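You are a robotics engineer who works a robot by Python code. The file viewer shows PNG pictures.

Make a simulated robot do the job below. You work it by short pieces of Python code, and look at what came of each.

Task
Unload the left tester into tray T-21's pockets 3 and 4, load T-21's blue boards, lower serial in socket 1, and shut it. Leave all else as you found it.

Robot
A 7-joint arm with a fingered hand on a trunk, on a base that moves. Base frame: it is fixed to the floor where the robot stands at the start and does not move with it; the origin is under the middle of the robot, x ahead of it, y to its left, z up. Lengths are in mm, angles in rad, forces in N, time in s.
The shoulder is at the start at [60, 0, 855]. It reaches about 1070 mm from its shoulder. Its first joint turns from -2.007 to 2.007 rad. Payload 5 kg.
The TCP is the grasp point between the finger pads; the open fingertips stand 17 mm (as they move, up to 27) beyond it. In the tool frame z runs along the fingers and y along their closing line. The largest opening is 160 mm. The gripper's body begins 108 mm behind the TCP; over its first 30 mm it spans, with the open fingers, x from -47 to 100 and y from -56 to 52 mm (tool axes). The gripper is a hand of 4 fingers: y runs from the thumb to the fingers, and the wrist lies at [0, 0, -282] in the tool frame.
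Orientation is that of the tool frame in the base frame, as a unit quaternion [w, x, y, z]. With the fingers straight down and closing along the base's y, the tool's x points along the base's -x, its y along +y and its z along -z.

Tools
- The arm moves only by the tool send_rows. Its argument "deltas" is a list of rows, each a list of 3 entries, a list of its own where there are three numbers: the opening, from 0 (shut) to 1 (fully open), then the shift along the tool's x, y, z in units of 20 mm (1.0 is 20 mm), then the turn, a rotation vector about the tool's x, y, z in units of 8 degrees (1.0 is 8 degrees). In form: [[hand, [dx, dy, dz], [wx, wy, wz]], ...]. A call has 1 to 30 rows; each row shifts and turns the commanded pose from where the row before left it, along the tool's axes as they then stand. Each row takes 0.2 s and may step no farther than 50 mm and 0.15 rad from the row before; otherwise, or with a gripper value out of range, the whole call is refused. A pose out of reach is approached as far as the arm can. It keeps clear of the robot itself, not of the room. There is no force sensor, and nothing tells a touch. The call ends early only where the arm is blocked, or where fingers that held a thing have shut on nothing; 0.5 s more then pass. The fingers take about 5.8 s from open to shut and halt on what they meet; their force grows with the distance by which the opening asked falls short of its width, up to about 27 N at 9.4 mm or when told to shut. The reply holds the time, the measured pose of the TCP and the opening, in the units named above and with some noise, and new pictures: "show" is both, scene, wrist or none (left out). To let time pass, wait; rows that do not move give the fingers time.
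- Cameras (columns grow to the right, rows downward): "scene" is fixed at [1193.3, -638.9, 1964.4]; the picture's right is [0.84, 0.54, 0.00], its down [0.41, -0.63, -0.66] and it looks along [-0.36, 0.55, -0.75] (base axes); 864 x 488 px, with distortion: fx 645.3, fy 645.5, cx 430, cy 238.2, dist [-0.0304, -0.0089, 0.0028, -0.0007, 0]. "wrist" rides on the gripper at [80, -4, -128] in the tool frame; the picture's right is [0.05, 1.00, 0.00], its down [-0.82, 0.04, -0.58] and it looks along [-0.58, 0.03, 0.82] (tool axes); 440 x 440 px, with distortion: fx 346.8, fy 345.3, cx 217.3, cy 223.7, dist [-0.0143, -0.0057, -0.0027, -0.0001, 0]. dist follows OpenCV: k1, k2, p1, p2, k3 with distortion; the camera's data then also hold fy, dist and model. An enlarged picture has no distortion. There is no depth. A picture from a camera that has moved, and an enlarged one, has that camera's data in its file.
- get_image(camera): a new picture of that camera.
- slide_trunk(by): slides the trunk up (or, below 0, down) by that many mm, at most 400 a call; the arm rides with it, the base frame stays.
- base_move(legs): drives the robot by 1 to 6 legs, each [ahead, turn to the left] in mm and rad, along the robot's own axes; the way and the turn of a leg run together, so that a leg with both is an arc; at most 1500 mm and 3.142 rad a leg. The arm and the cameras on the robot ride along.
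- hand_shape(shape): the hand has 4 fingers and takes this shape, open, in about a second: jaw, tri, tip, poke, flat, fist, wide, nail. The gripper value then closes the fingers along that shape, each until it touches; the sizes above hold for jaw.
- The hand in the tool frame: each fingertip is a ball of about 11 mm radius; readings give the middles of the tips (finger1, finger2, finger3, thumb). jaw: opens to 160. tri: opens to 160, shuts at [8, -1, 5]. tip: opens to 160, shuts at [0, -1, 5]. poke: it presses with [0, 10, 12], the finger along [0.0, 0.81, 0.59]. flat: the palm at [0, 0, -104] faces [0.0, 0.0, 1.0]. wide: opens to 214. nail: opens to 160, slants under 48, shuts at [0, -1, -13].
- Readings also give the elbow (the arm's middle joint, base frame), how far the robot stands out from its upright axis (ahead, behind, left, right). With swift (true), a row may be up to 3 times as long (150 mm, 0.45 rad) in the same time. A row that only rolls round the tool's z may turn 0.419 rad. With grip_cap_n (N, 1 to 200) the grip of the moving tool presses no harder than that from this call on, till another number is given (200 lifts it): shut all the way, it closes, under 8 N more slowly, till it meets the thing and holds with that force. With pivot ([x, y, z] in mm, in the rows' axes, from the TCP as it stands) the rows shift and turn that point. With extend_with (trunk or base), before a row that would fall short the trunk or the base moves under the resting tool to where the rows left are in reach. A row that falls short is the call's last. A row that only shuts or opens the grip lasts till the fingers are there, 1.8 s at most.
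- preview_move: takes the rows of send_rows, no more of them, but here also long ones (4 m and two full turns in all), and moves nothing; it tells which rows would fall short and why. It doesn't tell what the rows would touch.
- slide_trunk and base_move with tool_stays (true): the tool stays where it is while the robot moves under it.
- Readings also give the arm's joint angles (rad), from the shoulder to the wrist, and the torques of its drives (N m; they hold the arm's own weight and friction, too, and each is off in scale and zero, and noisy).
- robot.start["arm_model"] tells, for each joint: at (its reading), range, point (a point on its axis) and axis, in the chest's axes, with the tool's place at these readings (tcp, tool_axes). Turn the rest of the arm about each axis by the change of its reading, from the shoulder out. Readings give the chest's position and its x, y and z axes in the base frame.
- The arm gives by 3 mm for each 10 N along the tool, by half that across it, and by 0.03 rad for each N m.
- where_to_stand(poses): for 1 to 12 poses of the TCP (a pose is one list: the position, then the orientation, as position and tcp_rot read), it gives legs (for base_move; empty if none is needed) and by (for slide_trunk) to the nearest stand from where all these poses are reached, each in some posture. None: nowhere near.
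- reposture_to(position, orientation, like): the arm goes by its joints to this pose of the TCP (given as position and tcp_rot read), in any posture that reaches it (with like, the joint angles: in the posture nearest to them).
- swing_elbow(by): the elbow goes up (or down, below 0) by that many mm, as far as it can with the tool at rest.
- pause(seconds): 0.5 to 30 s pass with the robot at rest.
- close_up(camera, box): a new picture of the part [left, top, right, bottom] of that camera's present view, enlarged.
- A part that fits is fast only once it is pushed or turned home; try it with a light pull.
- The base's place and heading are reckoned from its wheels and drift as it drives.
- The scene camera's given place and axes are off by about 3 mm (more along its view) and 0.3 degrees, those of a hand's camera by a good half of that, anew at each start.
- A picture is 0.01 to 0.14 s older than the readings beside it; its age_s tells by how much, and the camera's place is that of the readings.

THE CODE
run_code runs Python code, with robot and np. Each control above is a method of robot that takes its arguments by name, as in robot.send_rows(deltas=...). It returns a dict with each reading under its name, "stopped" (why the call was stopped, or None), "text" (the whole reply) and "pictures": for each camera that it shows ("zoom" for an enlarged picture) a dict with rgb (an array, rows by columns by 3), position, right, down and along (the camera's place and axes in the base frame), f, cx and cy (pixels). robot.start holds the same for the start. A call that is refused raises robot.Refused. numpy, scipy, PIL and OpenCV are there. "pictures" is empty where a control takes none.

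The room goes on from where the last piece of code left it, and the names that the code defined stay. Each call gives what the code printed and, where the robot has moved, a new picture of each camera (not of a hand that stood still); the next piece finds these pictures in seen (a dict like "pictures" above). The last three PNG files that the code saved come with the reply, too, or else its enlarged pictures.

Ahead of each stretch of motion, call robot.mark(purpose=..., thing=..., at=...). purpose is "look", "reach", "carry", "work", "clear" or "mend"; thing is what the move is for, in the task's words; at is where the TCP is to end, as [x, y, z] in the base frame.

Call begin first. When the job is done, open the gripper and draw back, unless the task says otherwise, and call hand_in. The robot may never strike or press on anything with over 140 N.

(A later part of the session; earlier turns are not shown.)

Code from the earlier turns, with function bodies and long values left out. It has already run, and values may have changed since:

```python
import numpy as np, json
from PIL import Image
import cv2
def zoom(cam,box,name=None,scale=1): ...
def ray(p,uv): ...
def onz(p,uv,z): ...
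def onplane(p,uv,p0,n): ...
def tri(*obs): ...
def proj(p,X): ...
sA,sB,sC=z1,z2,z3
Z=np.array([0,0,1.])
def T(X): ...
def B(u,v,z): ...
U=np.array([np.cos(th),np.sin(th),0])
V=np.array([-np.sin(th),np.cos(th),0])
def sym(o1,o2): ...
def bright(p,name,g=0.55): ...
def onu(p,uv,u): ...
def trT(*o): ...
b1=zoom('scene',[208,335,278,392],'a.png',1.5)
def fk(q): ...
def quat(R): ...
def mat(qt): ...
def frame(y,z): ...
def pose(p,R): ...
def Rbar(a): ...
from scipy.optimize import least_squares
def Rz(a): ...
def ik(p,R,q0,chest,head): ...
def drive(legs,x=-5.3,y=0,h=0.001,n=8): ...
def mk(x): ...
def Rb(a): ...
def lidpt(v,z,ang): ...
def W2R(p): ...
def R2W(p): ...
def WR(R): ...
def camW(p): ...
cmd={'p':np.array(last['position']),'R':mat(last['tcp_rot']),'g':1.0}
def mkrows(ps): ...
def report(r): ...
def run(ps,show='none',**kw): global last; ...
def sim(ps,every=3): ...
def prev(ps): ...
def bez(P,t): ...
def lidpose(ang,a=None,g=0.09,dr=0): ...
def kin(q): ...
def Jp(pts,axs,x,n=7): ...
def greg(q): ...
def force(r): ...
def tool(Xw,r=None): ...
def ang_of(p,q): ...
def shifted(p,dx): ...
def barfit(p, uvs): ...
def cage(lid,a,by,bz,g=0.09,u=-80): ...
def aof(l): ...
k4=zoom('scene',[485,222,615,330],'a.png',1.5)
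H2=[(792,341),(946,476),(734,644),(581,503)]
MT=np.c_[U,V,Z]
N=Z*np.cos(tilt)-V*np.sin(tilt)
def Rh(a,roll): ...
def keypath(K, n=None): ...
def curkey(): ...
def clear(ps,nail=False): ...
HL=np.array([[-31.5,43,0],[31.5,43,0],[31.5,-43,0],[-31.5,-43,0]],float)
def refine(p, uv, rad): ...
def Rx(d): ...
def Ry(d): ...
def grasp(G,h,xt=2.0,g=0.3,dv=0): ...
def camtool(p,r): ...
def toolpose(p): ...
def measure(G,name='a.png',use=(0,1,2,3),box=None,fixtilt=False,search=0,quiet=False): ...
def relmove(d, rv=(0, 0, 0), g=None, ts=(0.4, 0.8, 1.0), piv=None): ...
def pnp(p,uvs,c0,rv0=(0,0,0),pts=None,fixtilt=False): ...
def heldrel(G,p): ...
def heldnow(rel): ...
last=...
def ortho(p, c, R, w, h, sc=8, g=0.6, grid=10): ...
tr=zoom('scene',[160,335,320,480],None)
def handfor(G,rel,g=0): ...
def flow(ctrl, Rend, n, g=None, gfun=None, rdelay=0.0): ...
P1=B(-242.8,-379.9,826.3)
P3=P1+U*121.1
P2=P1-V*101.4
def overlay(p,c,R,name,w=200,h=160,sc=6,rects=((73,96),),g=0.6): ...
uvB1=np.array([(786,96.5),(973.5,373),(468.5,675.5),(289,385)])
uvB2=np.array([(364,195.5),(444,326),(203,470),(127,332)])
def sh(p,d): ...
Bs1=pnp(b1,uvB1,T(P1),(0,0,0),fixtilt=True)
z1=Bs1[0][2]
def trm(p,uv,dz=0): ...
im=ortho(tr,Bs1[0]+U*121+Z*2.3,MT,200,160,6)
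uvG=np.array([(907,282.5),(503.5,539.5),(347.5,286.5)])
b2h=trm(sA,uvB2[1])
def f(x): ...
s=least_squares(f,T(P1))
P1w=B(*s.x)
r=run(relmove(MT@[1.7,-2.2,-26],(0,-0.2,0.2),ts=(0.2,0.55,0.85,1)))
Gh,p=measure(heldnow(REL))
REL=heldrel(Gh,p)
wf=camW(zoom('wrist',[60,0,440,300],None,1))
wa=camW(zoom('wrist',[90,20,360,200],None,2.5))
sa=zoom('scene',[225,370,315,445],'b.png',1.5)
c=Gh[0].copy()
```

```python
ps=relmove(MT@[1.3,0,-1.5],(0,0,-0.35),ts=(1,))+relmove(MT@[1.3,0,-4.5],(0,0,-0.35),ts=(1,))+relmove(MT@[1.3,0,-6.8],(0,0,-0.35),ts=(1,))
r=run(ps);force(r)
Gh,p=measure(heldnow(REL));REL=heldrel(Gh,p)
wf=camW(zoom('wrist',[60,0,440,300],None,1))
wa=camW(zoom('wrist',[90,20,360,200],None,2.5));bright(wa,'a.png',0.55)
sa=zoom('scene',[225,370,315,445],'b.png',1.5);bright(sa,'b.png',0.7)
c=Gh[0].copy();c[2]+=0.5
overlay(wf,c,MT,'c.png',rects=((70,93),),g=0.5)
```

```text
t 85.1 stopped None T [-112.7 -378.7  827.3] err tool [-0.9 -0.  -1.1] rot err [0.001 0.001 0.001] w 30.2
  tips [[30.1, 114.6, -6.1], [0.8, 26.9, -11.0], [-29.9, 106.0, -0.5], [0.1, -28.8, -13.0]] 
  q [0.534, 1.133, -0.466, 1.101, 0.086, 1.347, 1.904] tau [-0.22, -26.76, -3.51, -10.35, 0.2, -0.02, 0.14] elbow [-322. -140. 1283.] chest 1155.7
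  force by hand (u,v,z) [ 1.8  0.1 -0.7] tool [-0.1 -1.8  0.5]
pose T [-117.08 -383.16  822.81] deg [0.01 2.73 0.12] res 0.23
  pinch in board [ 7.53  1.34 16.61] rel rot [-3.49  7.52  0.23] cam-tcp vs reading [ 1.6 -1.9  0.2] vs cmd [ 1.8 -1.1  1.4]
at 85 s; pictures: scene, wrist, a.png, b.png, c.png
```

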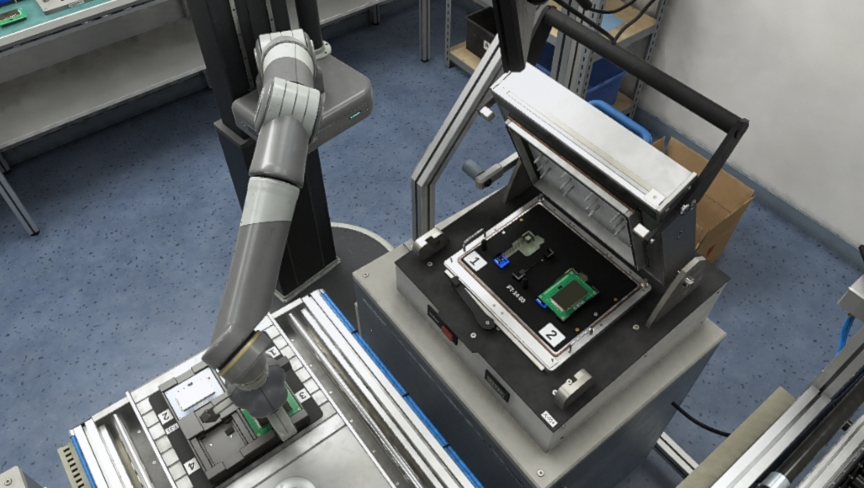

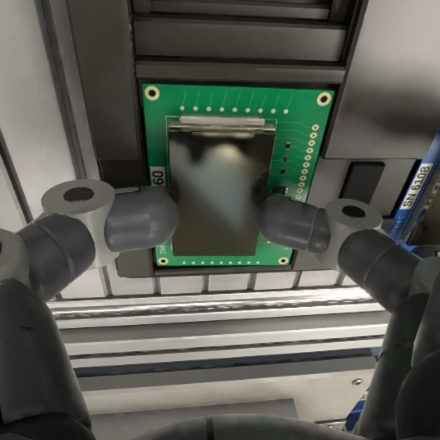

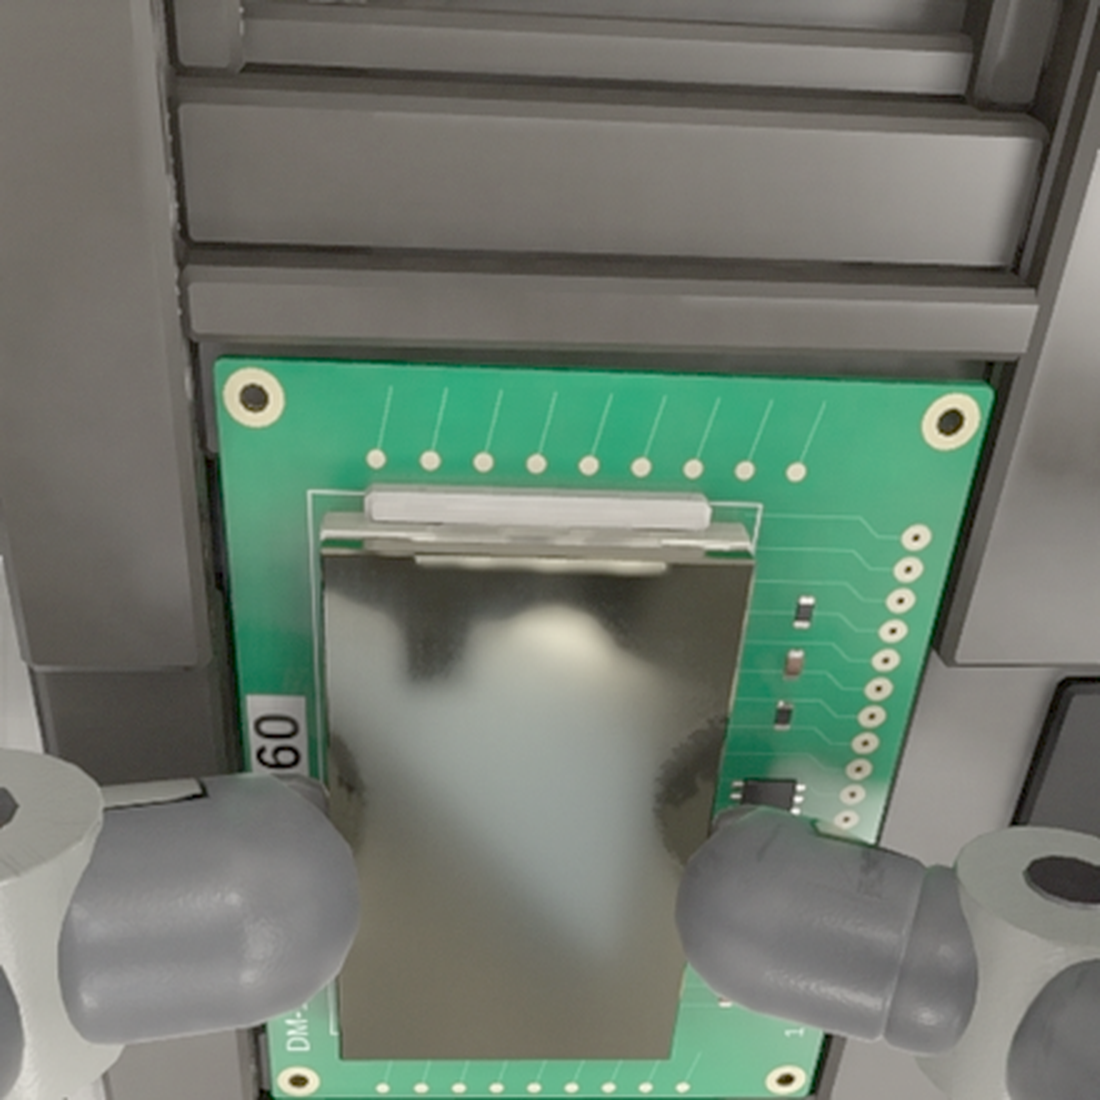

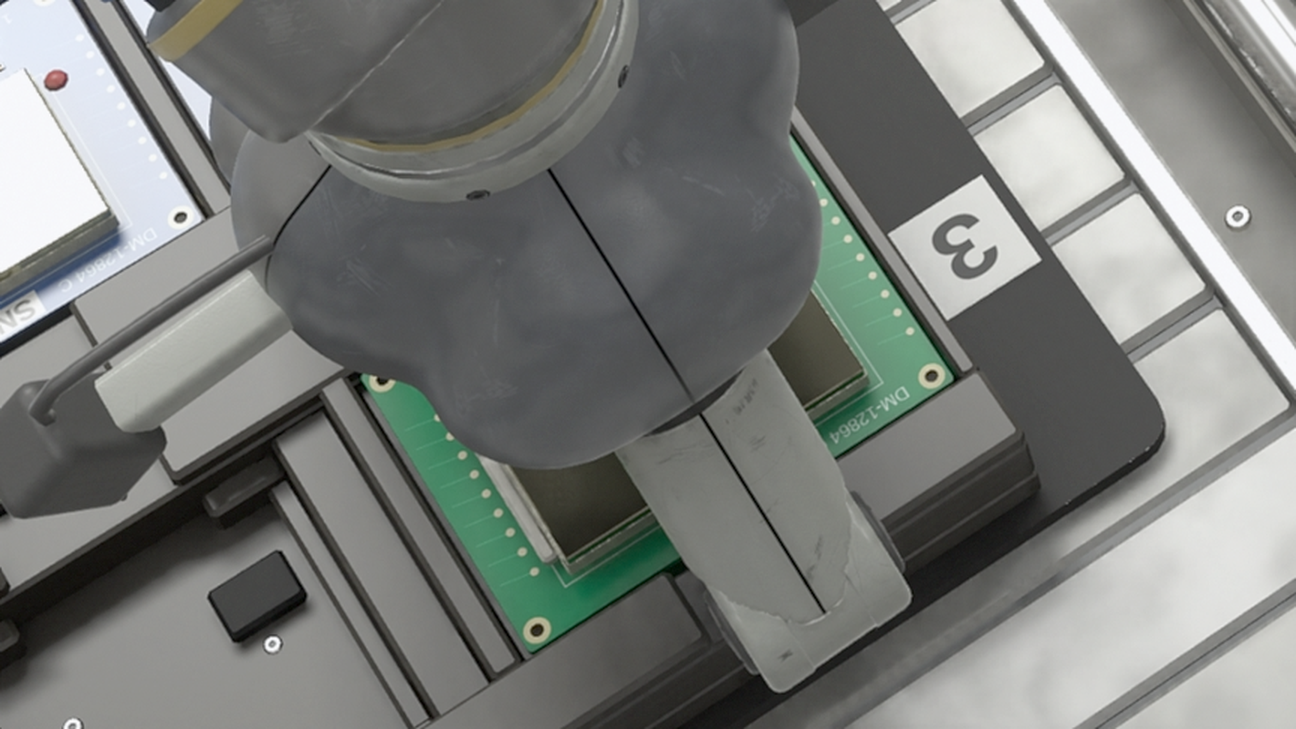

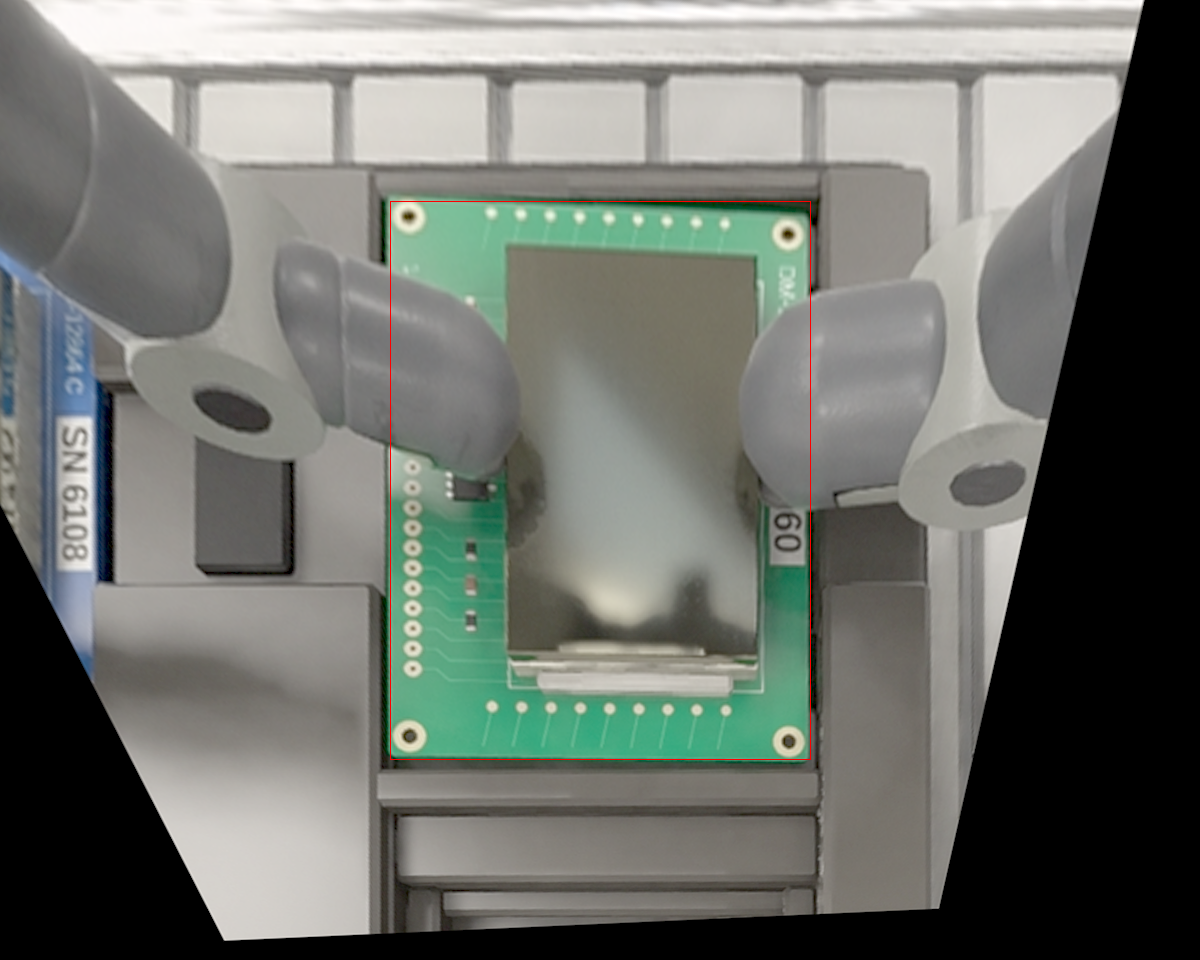

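```python
PK3={'cmd':dict(cmd),'rel':REL,'G':Gh}
robot.mark(purpose='clear',thing='green board in pocket 3',at=[float(x) for x in cmd['p']+[0,0,60]])
r=run(relmove([0,0,0],g=0.29,ts=(1,)));force(r)
G3,p=measure((Gh[0]-Z*1.8,MT))
sa=zoom('scene',[225,370,315,445],'b.png',1.5);bright(sa,'b.png',0.7)
```

```text
t 86.4 stopped None T [-112.5 -378.3  827.2] err tool [-1.3 -0.2 -1. ] rot err [ 0.002 -0.001  0.   ] w 46.7
  tips [[30.5, 122.8, -13.0], [0.3, 33.1, -11.5], [-29.8, 124.8, -14.2], [0.5, -35.7, -14.0]] 
  q [0.534, 1.134, -0.466, 1.101, 0.086, 1.347, 1.904] tau [0.18, -26.94, -3.78, -10.28, 0.2, 0.06, 0.14] elbow [-322. -140. 1283.] chest 1155.7
  force by hand (u,v,z) [ 1.2  0.1 -0.2] tool [-0.1 -1.3  0.1]
pose T [-117.03 -382.86  821.04] deg [-0.01  0.   -0.03] res 0.17
  pinch in board [ 8.36  1.43 17.92] rel rot [-6.22  7.48  0.49] cam-tcp vs reading [ 1.6 -1.9  0.3] vs cmd [ 1.9 -0.7  1.3]
at 86 s; pictures: scene, wrist, a.png, b.png
```

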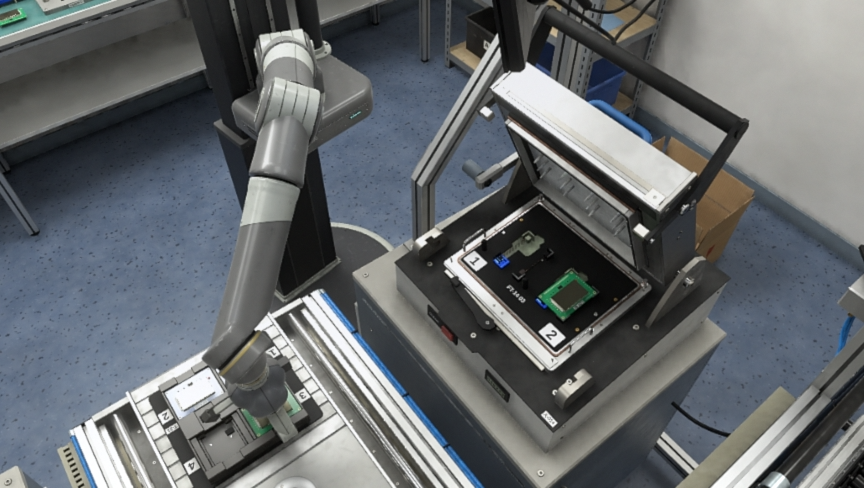

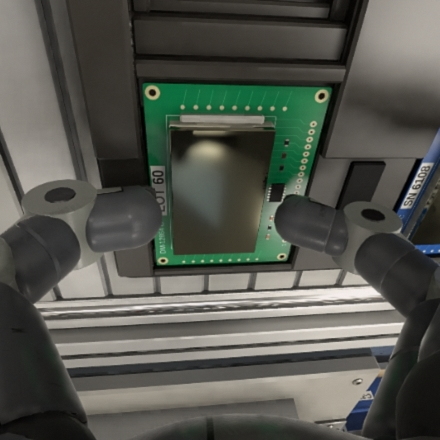

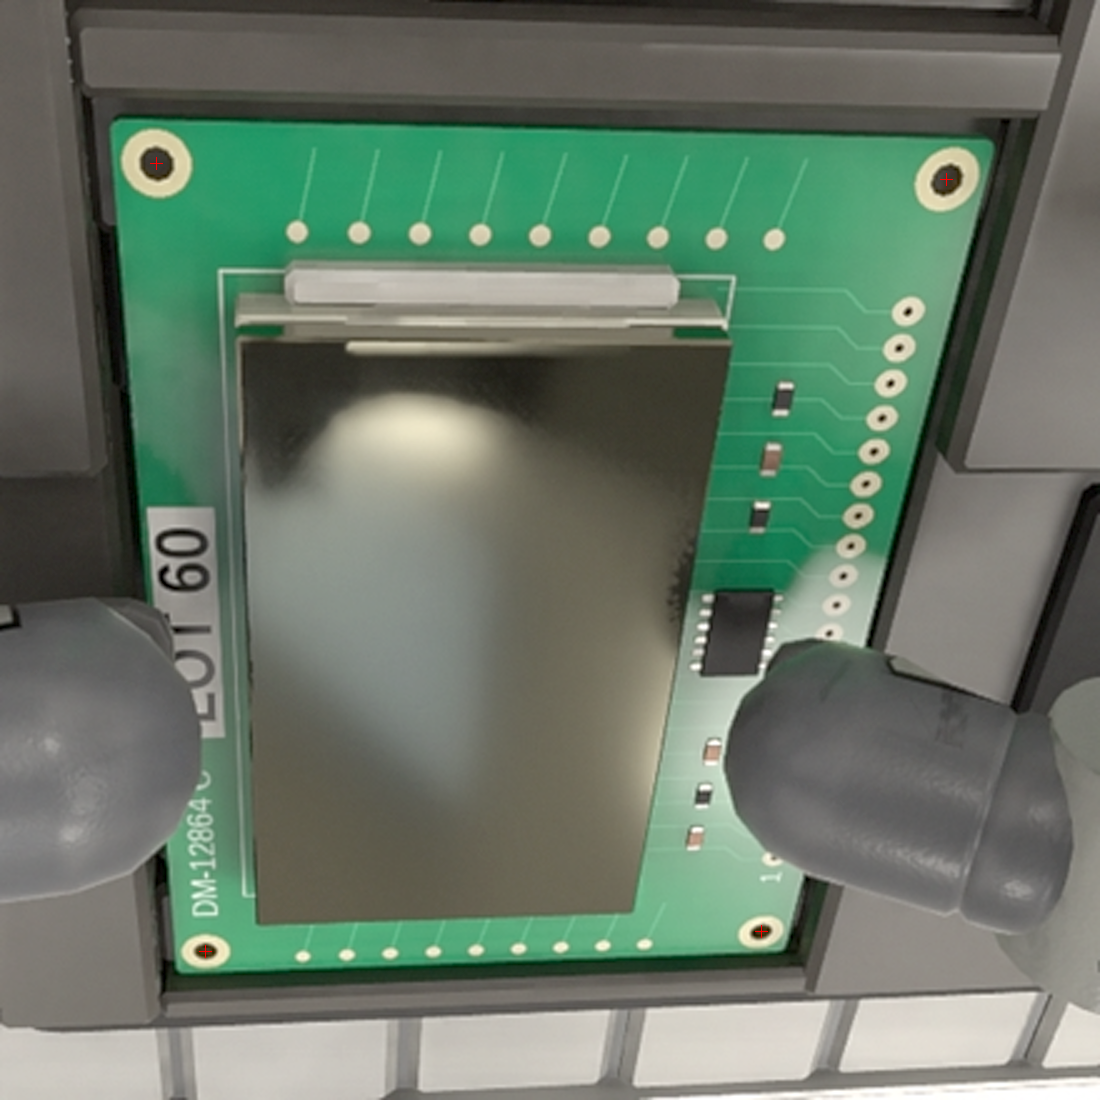

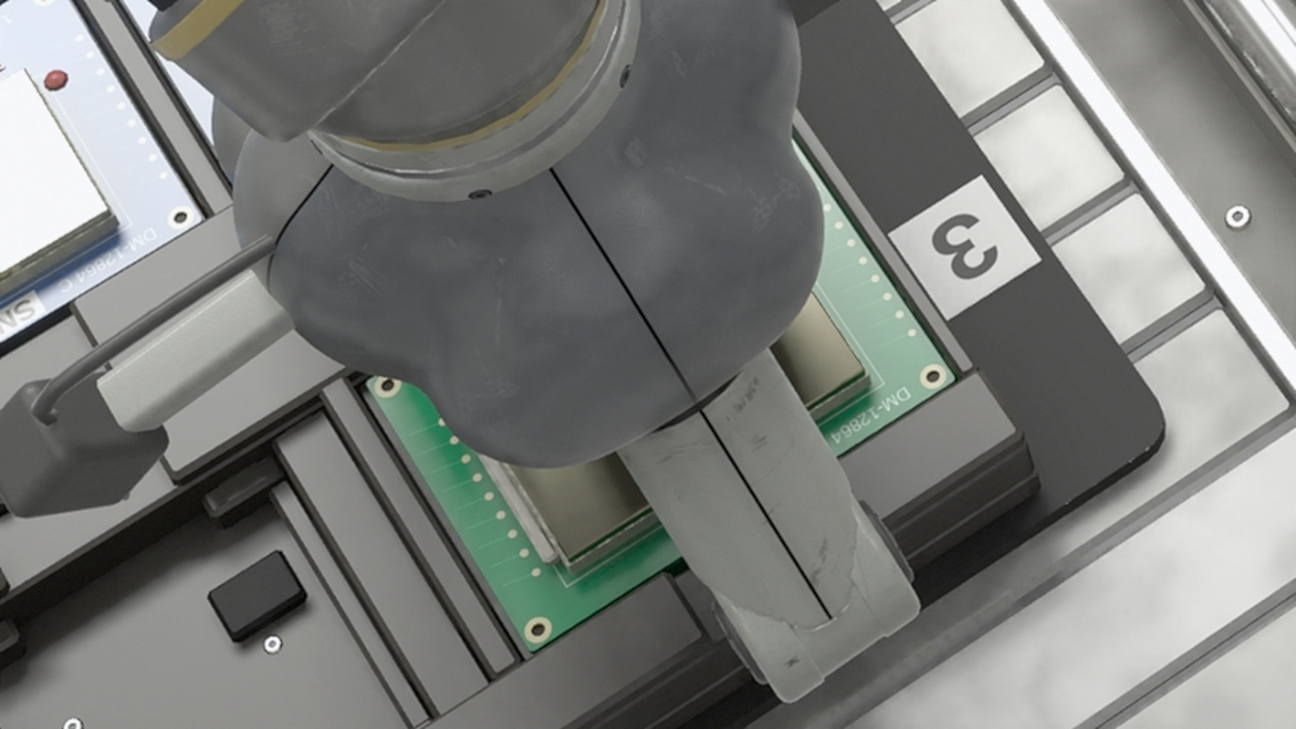

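```python
RS=MT@Rx(7.42)@Rz(np.radians(0.15))
S1=(B(-56.0,197.7,918.9),RS);S2=(S1[0]+RS[:,0]*127.4,RS)
pe,Re,_=grasp(S2,26,dv=-1);pw=R2W(pe)+U*0.3;pa=R2W(cmd['p'])
ps=flow([pa+Z*130+V*20,B(20,-80,1030),pw+N*70-V*30,pw],Re,22,g=0.28)
clear(ps,True);sim(ps,3);prev(ps)
robot.mark(purpose='reach',thing='green board in socket 2',at=[float(x) for x in grasp(S2,13.4)[0]])
r=run(ps[:16]);force(r)
sim(ps[16:],2)
assert T(last['elbow'])[1]<135
r=run(ps[16:]);force(r)
G2,p=measure(S2)
```

```text
[(523, 3), (520, 3), (513, 3), (500, 3), (482, 3), (458, 3), (428, 3), (394, 3), (359, 3), (323, 3), (287, 3), (250, 3), (213, 3), (175, 3), (137, 3), (101, 3), (70, 3), (45, 3), (26, 3), (15, 3), (10, 3), (9, 3)]
0 tcp [-113. -379.  830.] wrist [ -81. -398. 1111.] elbow [-324. -144. 1292.] [ 0.55  1.12 -0.44  1.11  0.06  1.34  1.92] 0.0
3 tcp [-106. -357.  875.] wrist [ -76. -381. 1155.] elbow [-337. -138. 1325.] [ 0.56  1.03 -0.37  1.14 -0.03  1.39  1.96] 0.0
6 tcp [ -74. -276.  935.] wrist [ -47. -312. 1214.] elbow [-347. -105. 1365.] [ 0.48  0.9  -0.29  1.19 -0.11  1.47  2.06] 0.0
9 tcp [ -27. -156.  975.] wrist [  -5. -206. 1252.] elbow [-348.  -62. 1385.] [ 0.36  0.84 -0.2   1.19 -0.13  1.52  2.22] 0.0
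12 tcp [ 17. -29. 991.] wrist [  36.  -93. 1265.] elbow [-336.  -20. 1378.] [ 0.24  0.86 -0.13  1.1  -0.12  1.55  2.4 ] 0.0
15 tcp [ 55.  96. 984.] wrist [  70.   19. 1254.] elbow [-315.   23. 1346.] [ 0.11  0.96 -0.07  0.95 -0.09  1.55  2.57] 0.0
18 tcp [ 74. 177. 956.] wrist [  85.   90. 1224.] elbow [-299.   53. 1308.] [ 0.03  1.07 -0.04  0.82 -0.06  1.52  2.68] 0.0
21 tcp [ 76. 199. 934.] wrist [  87.  109. 1201.] elbow [-294.   61. 1294.] [ 0.01  1.11 -0.03  0.8  -0.04  1.48  2.71] 0.0
every row is in reach
fingertips at the last pose, as now bent (base frame): [[891.0, 157.0, 941.0], [986.0, 156.0, 946.0], [909.0, 211.0, 962.0], [1050.0, 133.0, 947.0]]
n 22 max step 45.108285661946255 0.017836851789941172
t 90.1 stopped None T [ 53.4  99.4 981.6] err tool [-2.4  1.5  3.1] rot err [-0.003  0.003  0.002] w 47.6
  tips [[29.9, 123.9, -15.7], [-0.3, 32.5, -12.6], [-29.6, 124.1, -14.5], [-0.9, -36.8, -13.4]] 
  q [-0.038, 0.99, -0.396, 0.946, 0.141, 1.632, 2.431] tau [0.01, -26.64, -2.05, -11.8, 0.74, 0.34, 0.08] elbow [-315.   65. 1339.] chest 1155.2
  force by hand (u,v,z) [ 0.9  1.2 -0.6] tool [-1.  -0.9  0.8]
0 tcp [ 64. 130. 976.] wrist [  77.   49. 1245.] elbow [-309.   69. 1327.] [-0.05  1.02 -0.36  0.9   0.14  1.61  2.49] 0.0
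2 tcp [ 74. 177. 956.] wrist [  85.   90. 1224.] elbow [-301.   80. 1305.] [-0.07  1.08 -0.29  0.83  0.14  1.58  2.57] 0.0
4 tcp [ 76. 197. 938.] wrist [  87.  107. 1204.] elbow [-297.   83. 1294.] [-0.07  1.11 -0.24  0.81  0.13  1.53  2.62] 0.0
5 tcp [ 76. 199. 934.] wrist [  87.  109. 1201.] elbow [-296.   82. 1292.] [-0.06  1.11 -0.22  0.81  0.12  1.52  2.63] 0.0
t 91.6 stopped None T [ 76.2 198.5 931.8] err tool [ 1.  -0.1  1.8] rot err [-0.004  0.002 -0.001] w 47.6
  tips [[29.9, 123.9, -15.7], [-0.3, 32.5, -12.6], [-29.6, 124.1, -14.5], [-0.9, -36.8, -13.4]] 
  q [-0.113, 1.138, -0.363, 0.791, 0.232, 1.566, 2.571] tau [0.51, -28.79, -1.53, -12.07, 0.89, 0.2, 0.1] elbow [-296.   97. 1287.] chest 1155.2
  force by hand (u,v,z) [1.2 0.9 0.3] tool [-1.  -1.2 -0.1]
pose T [ 72.31 197.98 917.97] deg [7.41 0.12 0.16] res 0.09
  pinch in board [ 6.9  -1.74 23.85] rel rot [-2.05  0.12 -0.2 ] cam-tcp vs reading [ 1.6 -1.1 -1.4] vs cmd [ 1.7 -1.5 -3.3]
at 92 s; pictures: scene, wrist, a.png
```

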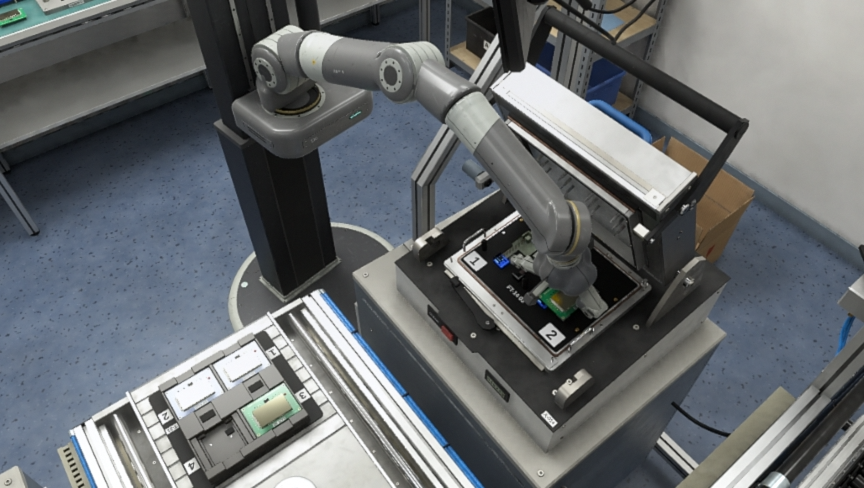

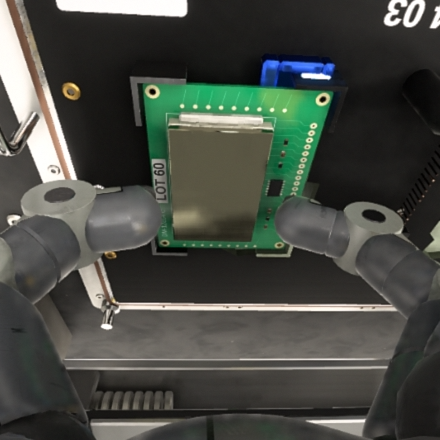

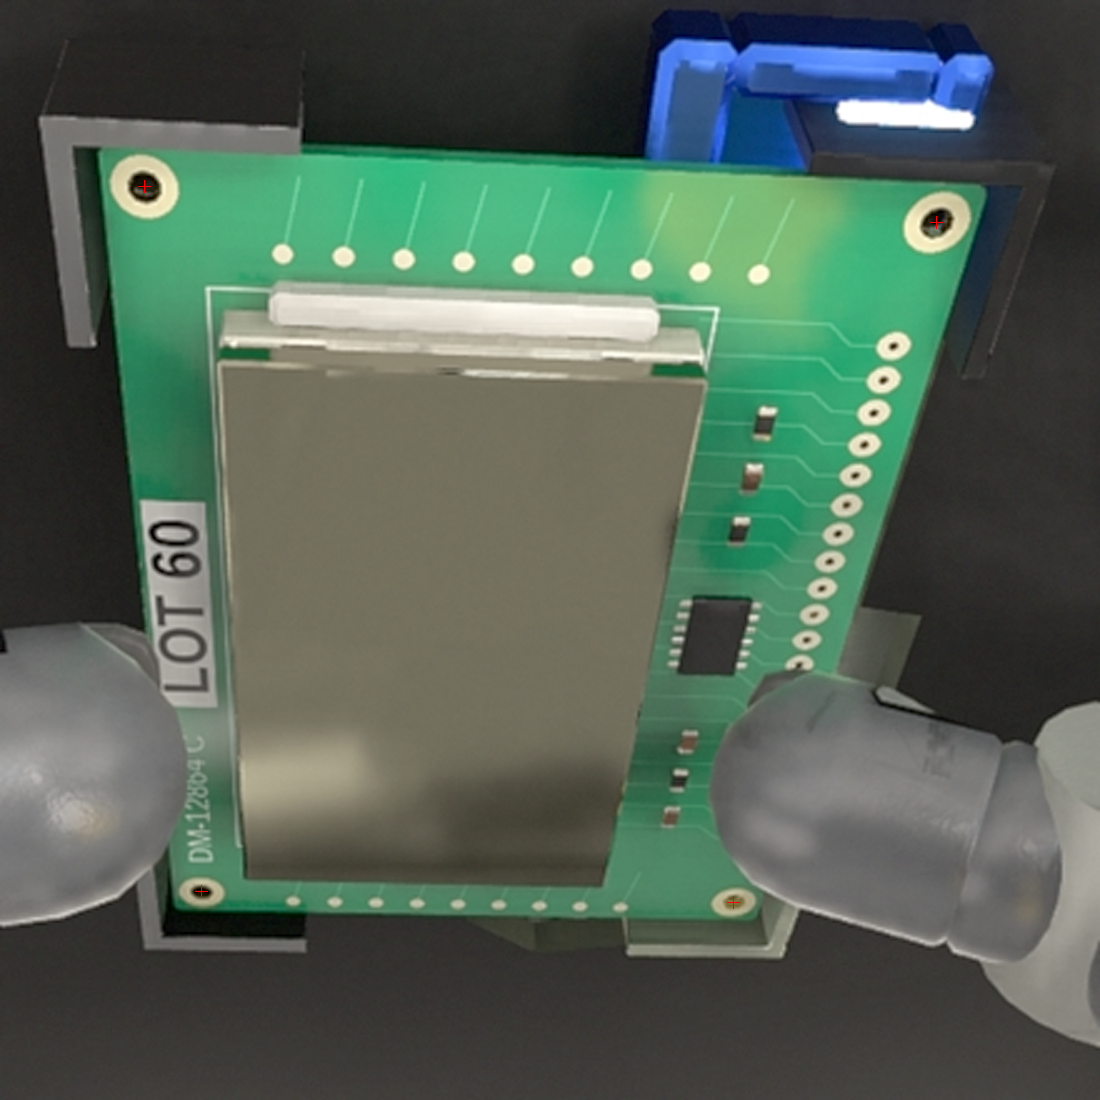

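```python
pS2=p;GS2=G2
gw=[(783,957),(145,950),(40,116),(1052,165)];gs=[(794,310),(982,471),(735,668),(551,497)]
s=least_squares(lambda d:(proj(sh(k4,d),HL@G2[1].T+G2[0])-np.array(H2)).ravel(),np.zeros(3));dS=s.x;print(dS,np.abs(s.fun).max())
for a,b in zip(gw,gs):
    x,e=tri((p,a),(sh(k4,dS),b));print(np.round(G2[1].T@(x-G2[0]),2),e)
r=run(relmove(G2[1]@[0,0.3,-10.5],(0,0,0.2),0.27,ts=(0.4,0.8,1)));force(r)
G2,p=measure(G2,'b.png')
```

```text
[ 0.169  0.601 -7.771] 0.9919067649561839
[-38.43  50.63   2.12] [0.4, 0.4]
[38.29 50.16  3.22] [0.1, 0.1]
[ 38.21 -49.67   3.26] [0.0, 0.0]
[-35.17 -52.23   9.1 ] [0.1, 0.1]
t 92.7 stopped None T [ 76.4 201.2 921.3] err tool [ 0.  -0.3  2.2] rot err [0.    0.001 0.004] w 44.6
  tips [[29.8, 121.9, -12.1], [-0.2, 29.1, -12.6], [-30.1, 122.2, -12.1], [-0.2, -35.1, -13.7]] 
  q [-0.117, 1.148, -0.361, 0.796, 0.246, 1.543, 2.583] tau [0.08, -28.81, -2.53, -11.62, 0.91, 0.21, 0.19] elbow [-297.   98. 1281.] chest 1155.2
  force by hand (u,v,z) [0.7 0.7 0.3] tool [-0.7 -0.7 -0.1]
pose T [ 72.66 198.76 918.3 ] deg [7.34 0.11 0.21] res 0.03
  pinch in board [ 7.2  -0.56 14.12] rel rot [-1.94  0.07  0.27] cam-tcp vs reading [ 2.1 -0.6 -0. ] vs cmd [ 2.4  0.1 -2.1]
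at 93 s; pictures: scene, wrist, b.png
```

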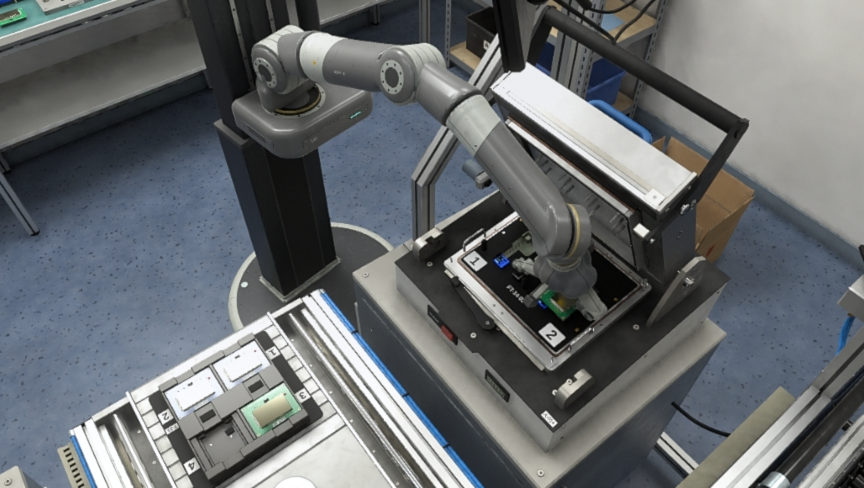

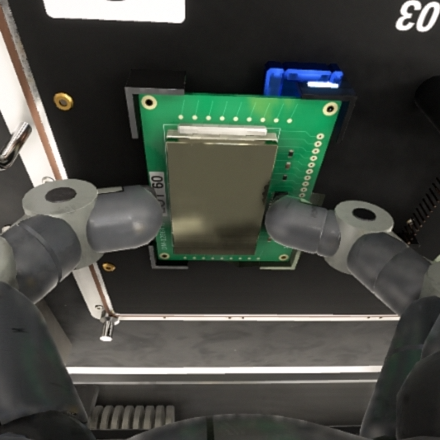

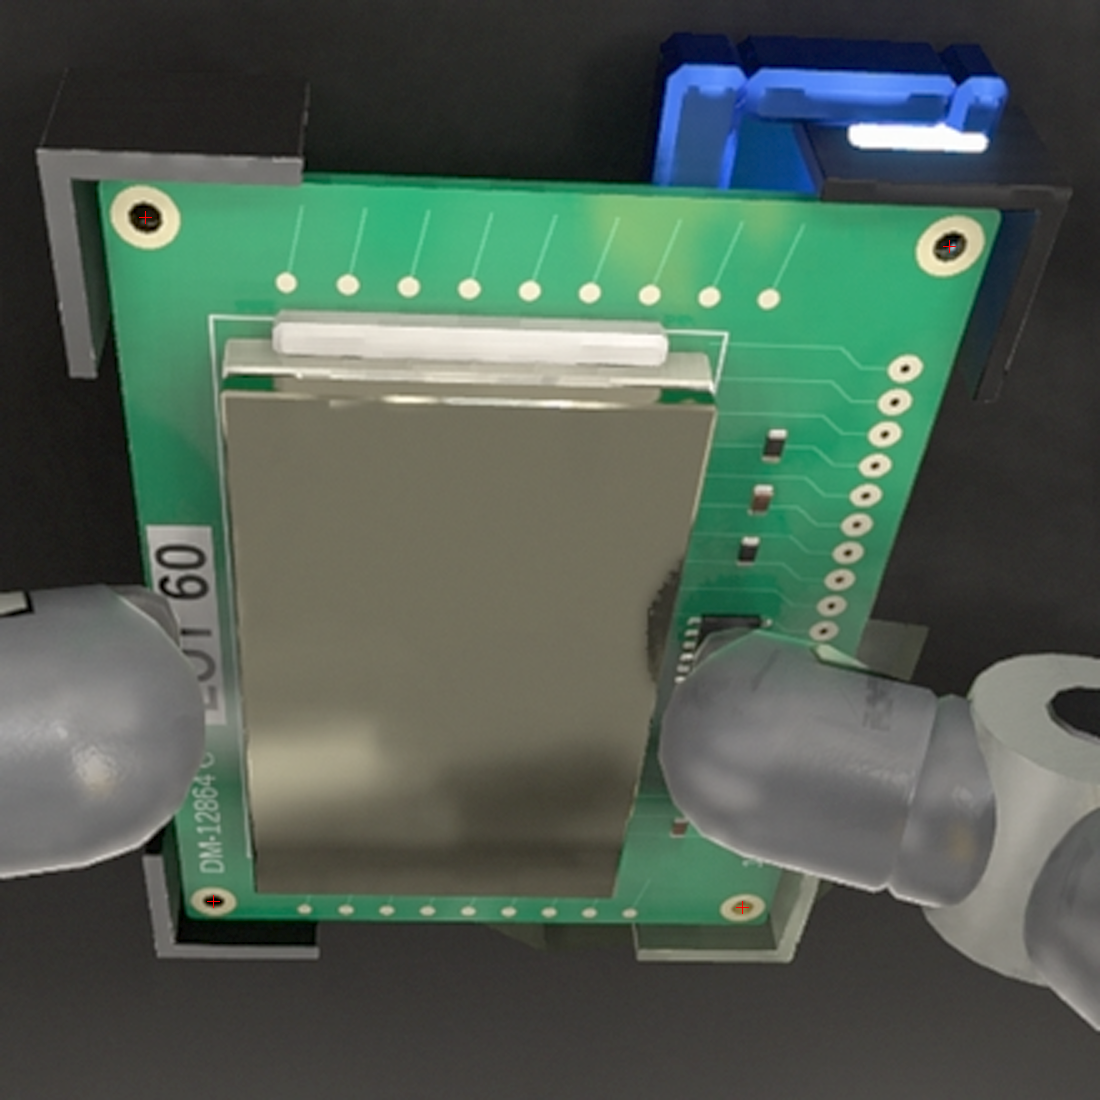

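```python
ps=relmove(G2[1]@[-0.7,0,-1.2],ts=(1,));ps.append((ps[0][0],ps[0][1],0))
r=run(ps,grip_cap_n=4);force(r)
G2,p=measure(G2,'b.png');REL=heldrel(G2,p);SOCK2={'cmd':dict(cmd),'rel':REL,'G':G2}
assert r['width']<37
robot.mark(purpose='carry',thing='green board from socket 2 to pocket 4',at=[float(x) for x in W2R(B(-113,-480,827))])
r=run(relmove(G2[1][:,2]*20,ts=(0.08,0.28,0.65,1)));force(r)
Gh,p=measure(heldnow(REL));REL=heldrel(Gh,p)
```

```text
t 94.0 stopped None T [ 76.5 200.7 921.2] err tool [ 0.3 -1.2  1. ] rot err [0.    0.001 0.004] w 33.8
  tips [[30.2, 115.8, -8.2], [0.6, 26.1, -11.9], [-29.9, 114.9, -6.8], [0.2, -30.3, -13.7]] 
  q [-0.119, 1.143, -0.361, 0.808, 0.25, 1.536, 2.583] tau [0.44, -27.36, -1.96, -11.65, 0.76, 0.21, 0.11] elbow [-297.   99. 1283.] chest 1155.2
  force by hand (u,v,z) [ 1.   0.8 -1.1] tool [-0.4 -1.1  1.3]
pose T [ 70.9  196.44 918.71] deg [7.49 0.08 0.23] res 0.23
  pinch in board [ 6.82 -0.21 13.7 ] rel rot [-1.96  0.1   0.26] cam-tcp vs reading [-0.2 -2.1  0.1] vs cmd [ 0.9 -2.  -0.9]
t 95.3 stopped None T [ 75.3 198.2 942.1] err tool [-0.1  0.1  0. ] rot err [0.    0.001 0.004] w 31.7
  tips [[29.7, 107.1, -2.9], [0.6, 26.1, -11.9], [-30.6, 107.4, -2.3], [-0.5, -28.7, -13.4]] 
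  q [-0.117, 1.121, -0.368, 0.798, 0.23, 1.574, 2.578] tau [1.13, -28.69, -1.75, -12.61, 0.82, 0.37, 0.06] elbow [-299.   95. 1290.] chest 1155.2
  force by hand (u,v,z) [0.8 0.3 1.1] tool [-0.7 -0.8 -1. ]
pose T [ 71.59 195.43 936.31] deg [ 9.06  0.47 -0.08] res 0.11
  pinch in board [ 6.92  0.45 15.76] rel rot [-1.57  1.75 -0.01] cam-tcp vs reading [ 1.9 -0.6 -1.1] vs cmd [ 1.8 -0.5 -1.1]
at 95 s; pictures: scene, wrist, b.png, a.png
```

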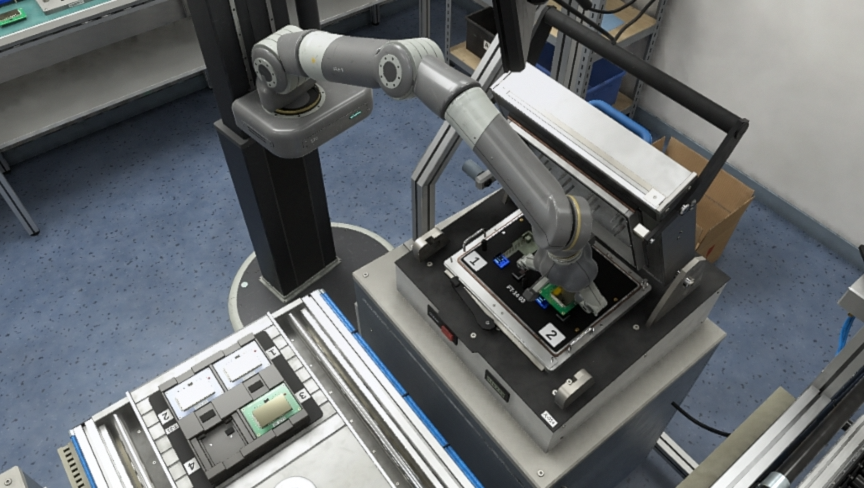

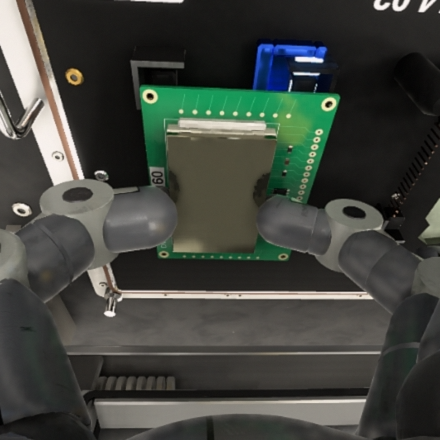

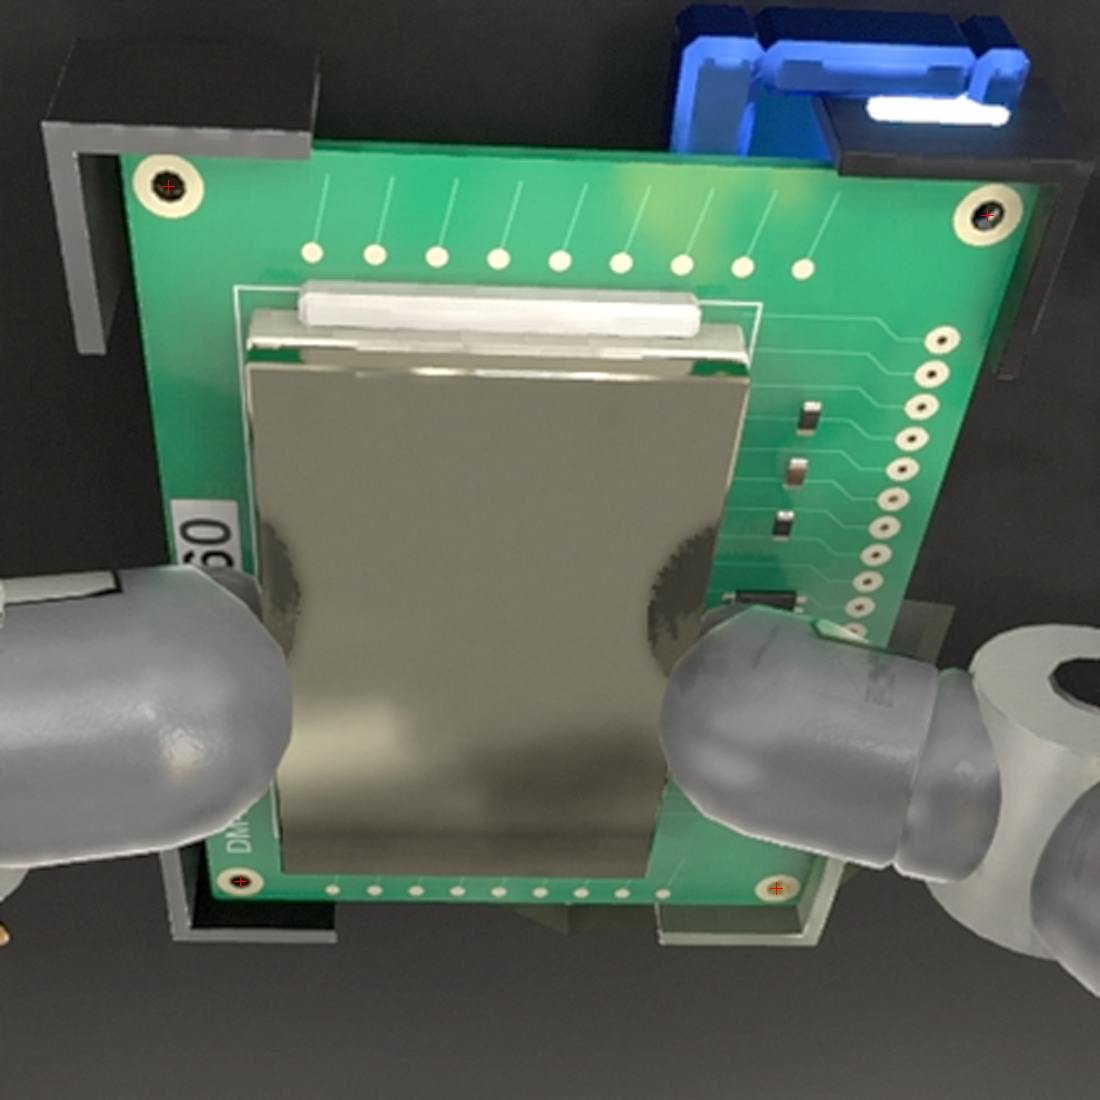

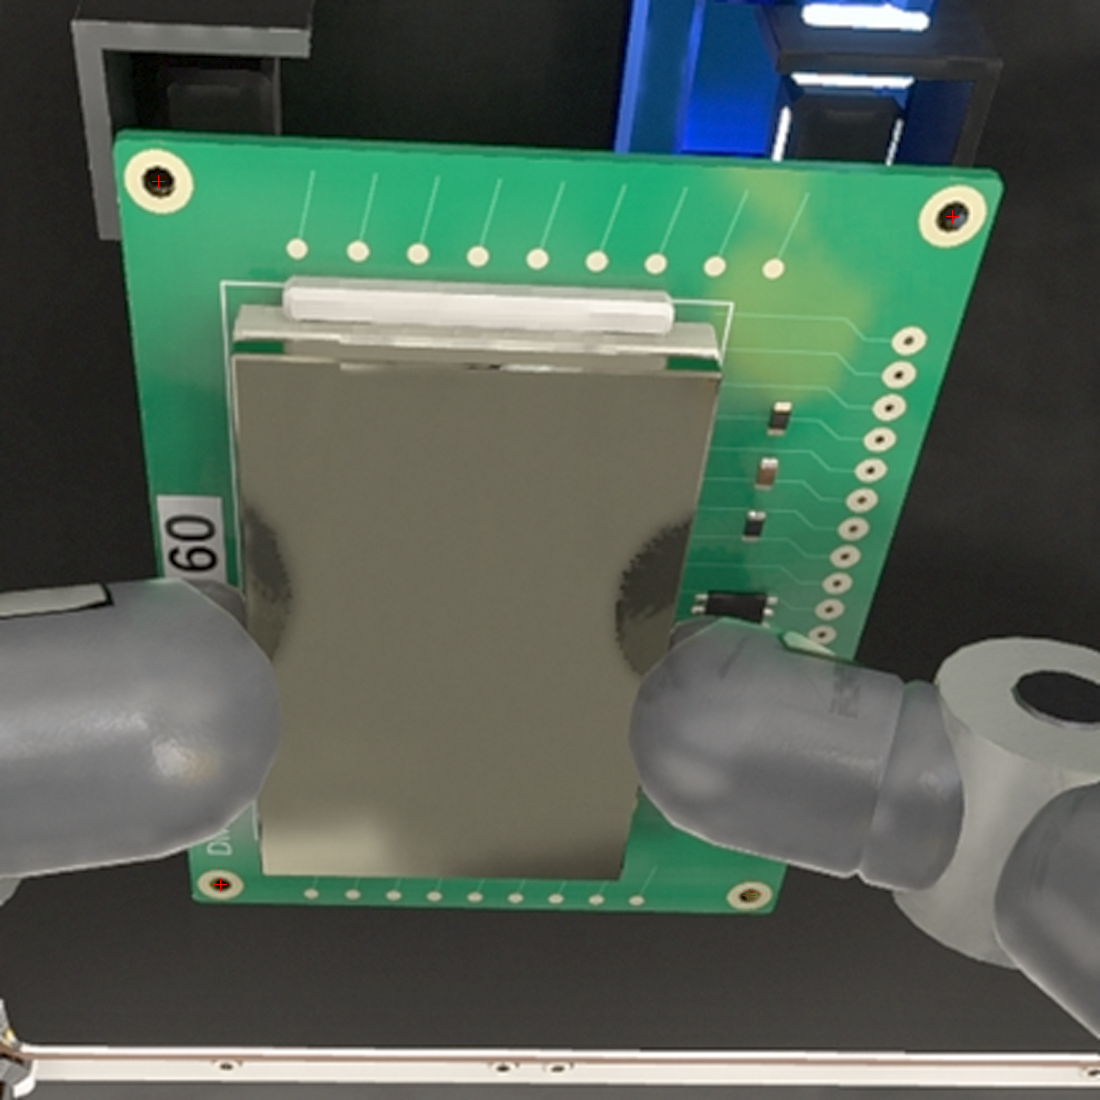

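```python
for t in last['fingertips']: print(np.round(REL[1].T@(np.array(t)-REL[0]),1))
P3w=B(-118.5,-382.3,820.2);P4w=P3w-V*101.3
for tl in (5,6):
    G=(P4w+Z*35*np.sin(np.radians(tl)),MT@Ry(tl))
    print(tl,[np.round(MT.T@(G[0]+G[1]@REL[1].T@(np.array(t)-REL[0])-P4w),1) for t in last['fingertips'][::2]])
    pe,Re,_=handfor(G,REL);pa=R2W(cmd['p']);pw=R2W(pe)
    ps=flow([pa+N*70-V*25,B(0,-80,1020),pw+Z*130+V*30,pw],Re,25)
    sim(ps,30);prev(ps)
```

```text
[-101.4  -27.5    4.8]
[-20.2  -0.   16.6]
[-101.7   31.9   14.9]
[34.7  1.1 16.8]
5 [array([-100.6,  -27.5,   16.6]), array([-100. ,   31.9,   26.8])]
0 tcp [ 75. 196. 945.] wrist [  86.  107. 1212.] elbow [-299.   93. 1295.] [-0.11  1.11 -0.34  0.81  0.21  1.57  2.58] 0.0
22 tcp [-112. -477.  839.] wrist [ -81. -522. 1116.] elbow [-369. -253. 1136.] [ 0.89  1.52 -0.15  0.2  -0.45  1.99  1.72] 1.6
23 tcp [-113. -480.  831.] wrist [ -83. -523. 1108.] elbow [-370. -254. 1132.] [ 0.9   1.53 -0.13  0.2  -0.46  1.97  1.73] 3.2
24 tcp [-113. -481.  827.] wrist [ -83. -524. 1104.] elbow [-370. -254. 1130.] [ 0.9   1.53 -0.11  0.2  -0.48  1.96  1.74] 3.8
would fall short: row 23 (row 23: the arm is stretched; short by 5.0 mm and 0.0 rad; no clear posture reaches the last pose from here; it does with the base 200.0 mm ahead and 0.0 to the left; it does with the tool turned by [-0.244, -0.105, -0.017] rad about the base axes; with extend_with the robot looks for a place from which the rows are in reach)
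fingertips at the last pose, as now bent (base frame): [[501.0, -421.0, 839.0], [587.0, -422.0, 845.0], [521.0, -366.0, 849.0], [639.0, -441.0, 840.0]]
n 25 max step 44.73060801483272 0.010404120238677978
6 [array([-100.3,  -27.5,   19. ]), array([-99.6,  31.9,  29.1])]
0 tcp [ 75. 196. 945.] wrist [  86.  107. 1212.] elbow [-299.   93. 1295.] [-0.11  1.11 -0.34  0.81  0.21  1.57  2.58] 0.0
21 tcp [-111. -470.  853.] wrist [ -75. -517. 1129.] elbow [-366. -250. 1142.] [ 0.88  1.5  -0.17  0.2  -0.46  2.03  1.71] 1.2
22 tcp [-112. -477.  840.] wrist [ -79. -520. 1117.] elbow [-368. -252. 1136.] [ 0.89  1.52 -0.14  0.2  -0.48  2.    1.72] 4.2
23 tcp [-112. -480.  831.] wrist [ -80. -521. 1108.] elbow [-369. -252. 1132.] [ 0.89  1.53 -0.11  0.2  -0.5   1.98  1.74] 5.8
24 tcp [-112. -481.  828.] wrist [ -81. -521. 1105.] elbow [-369. -252. 1130.] [ 0.9   1.53 -0.09  0.2  -0.52  1.97  1.74] 6.4
would fall short: row 23 (row 23: the arm is stretched; short by 16.0 mm and 0.0 rad; no clear posture reaches the last pose from here; it does with the base 200.0 mm ahead and 0.0 to the left; it does with the tool turned by [-0.244, -0.105, 0.0] rad about the base axes; with extend_with the robot looks for a place from which the rows are in reach)
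fingertips at the last pose, as now bent (base frame): [[501.0, -421.0, 841.0], [588.0, -422.0, 845.0], [522.0, -366.0, 851.0], [640.0, -441.0, 840.0]]
n 25 max step 44.722967188704025 0.01089222668624163
at 95 s; pictures: scene, wrist
```

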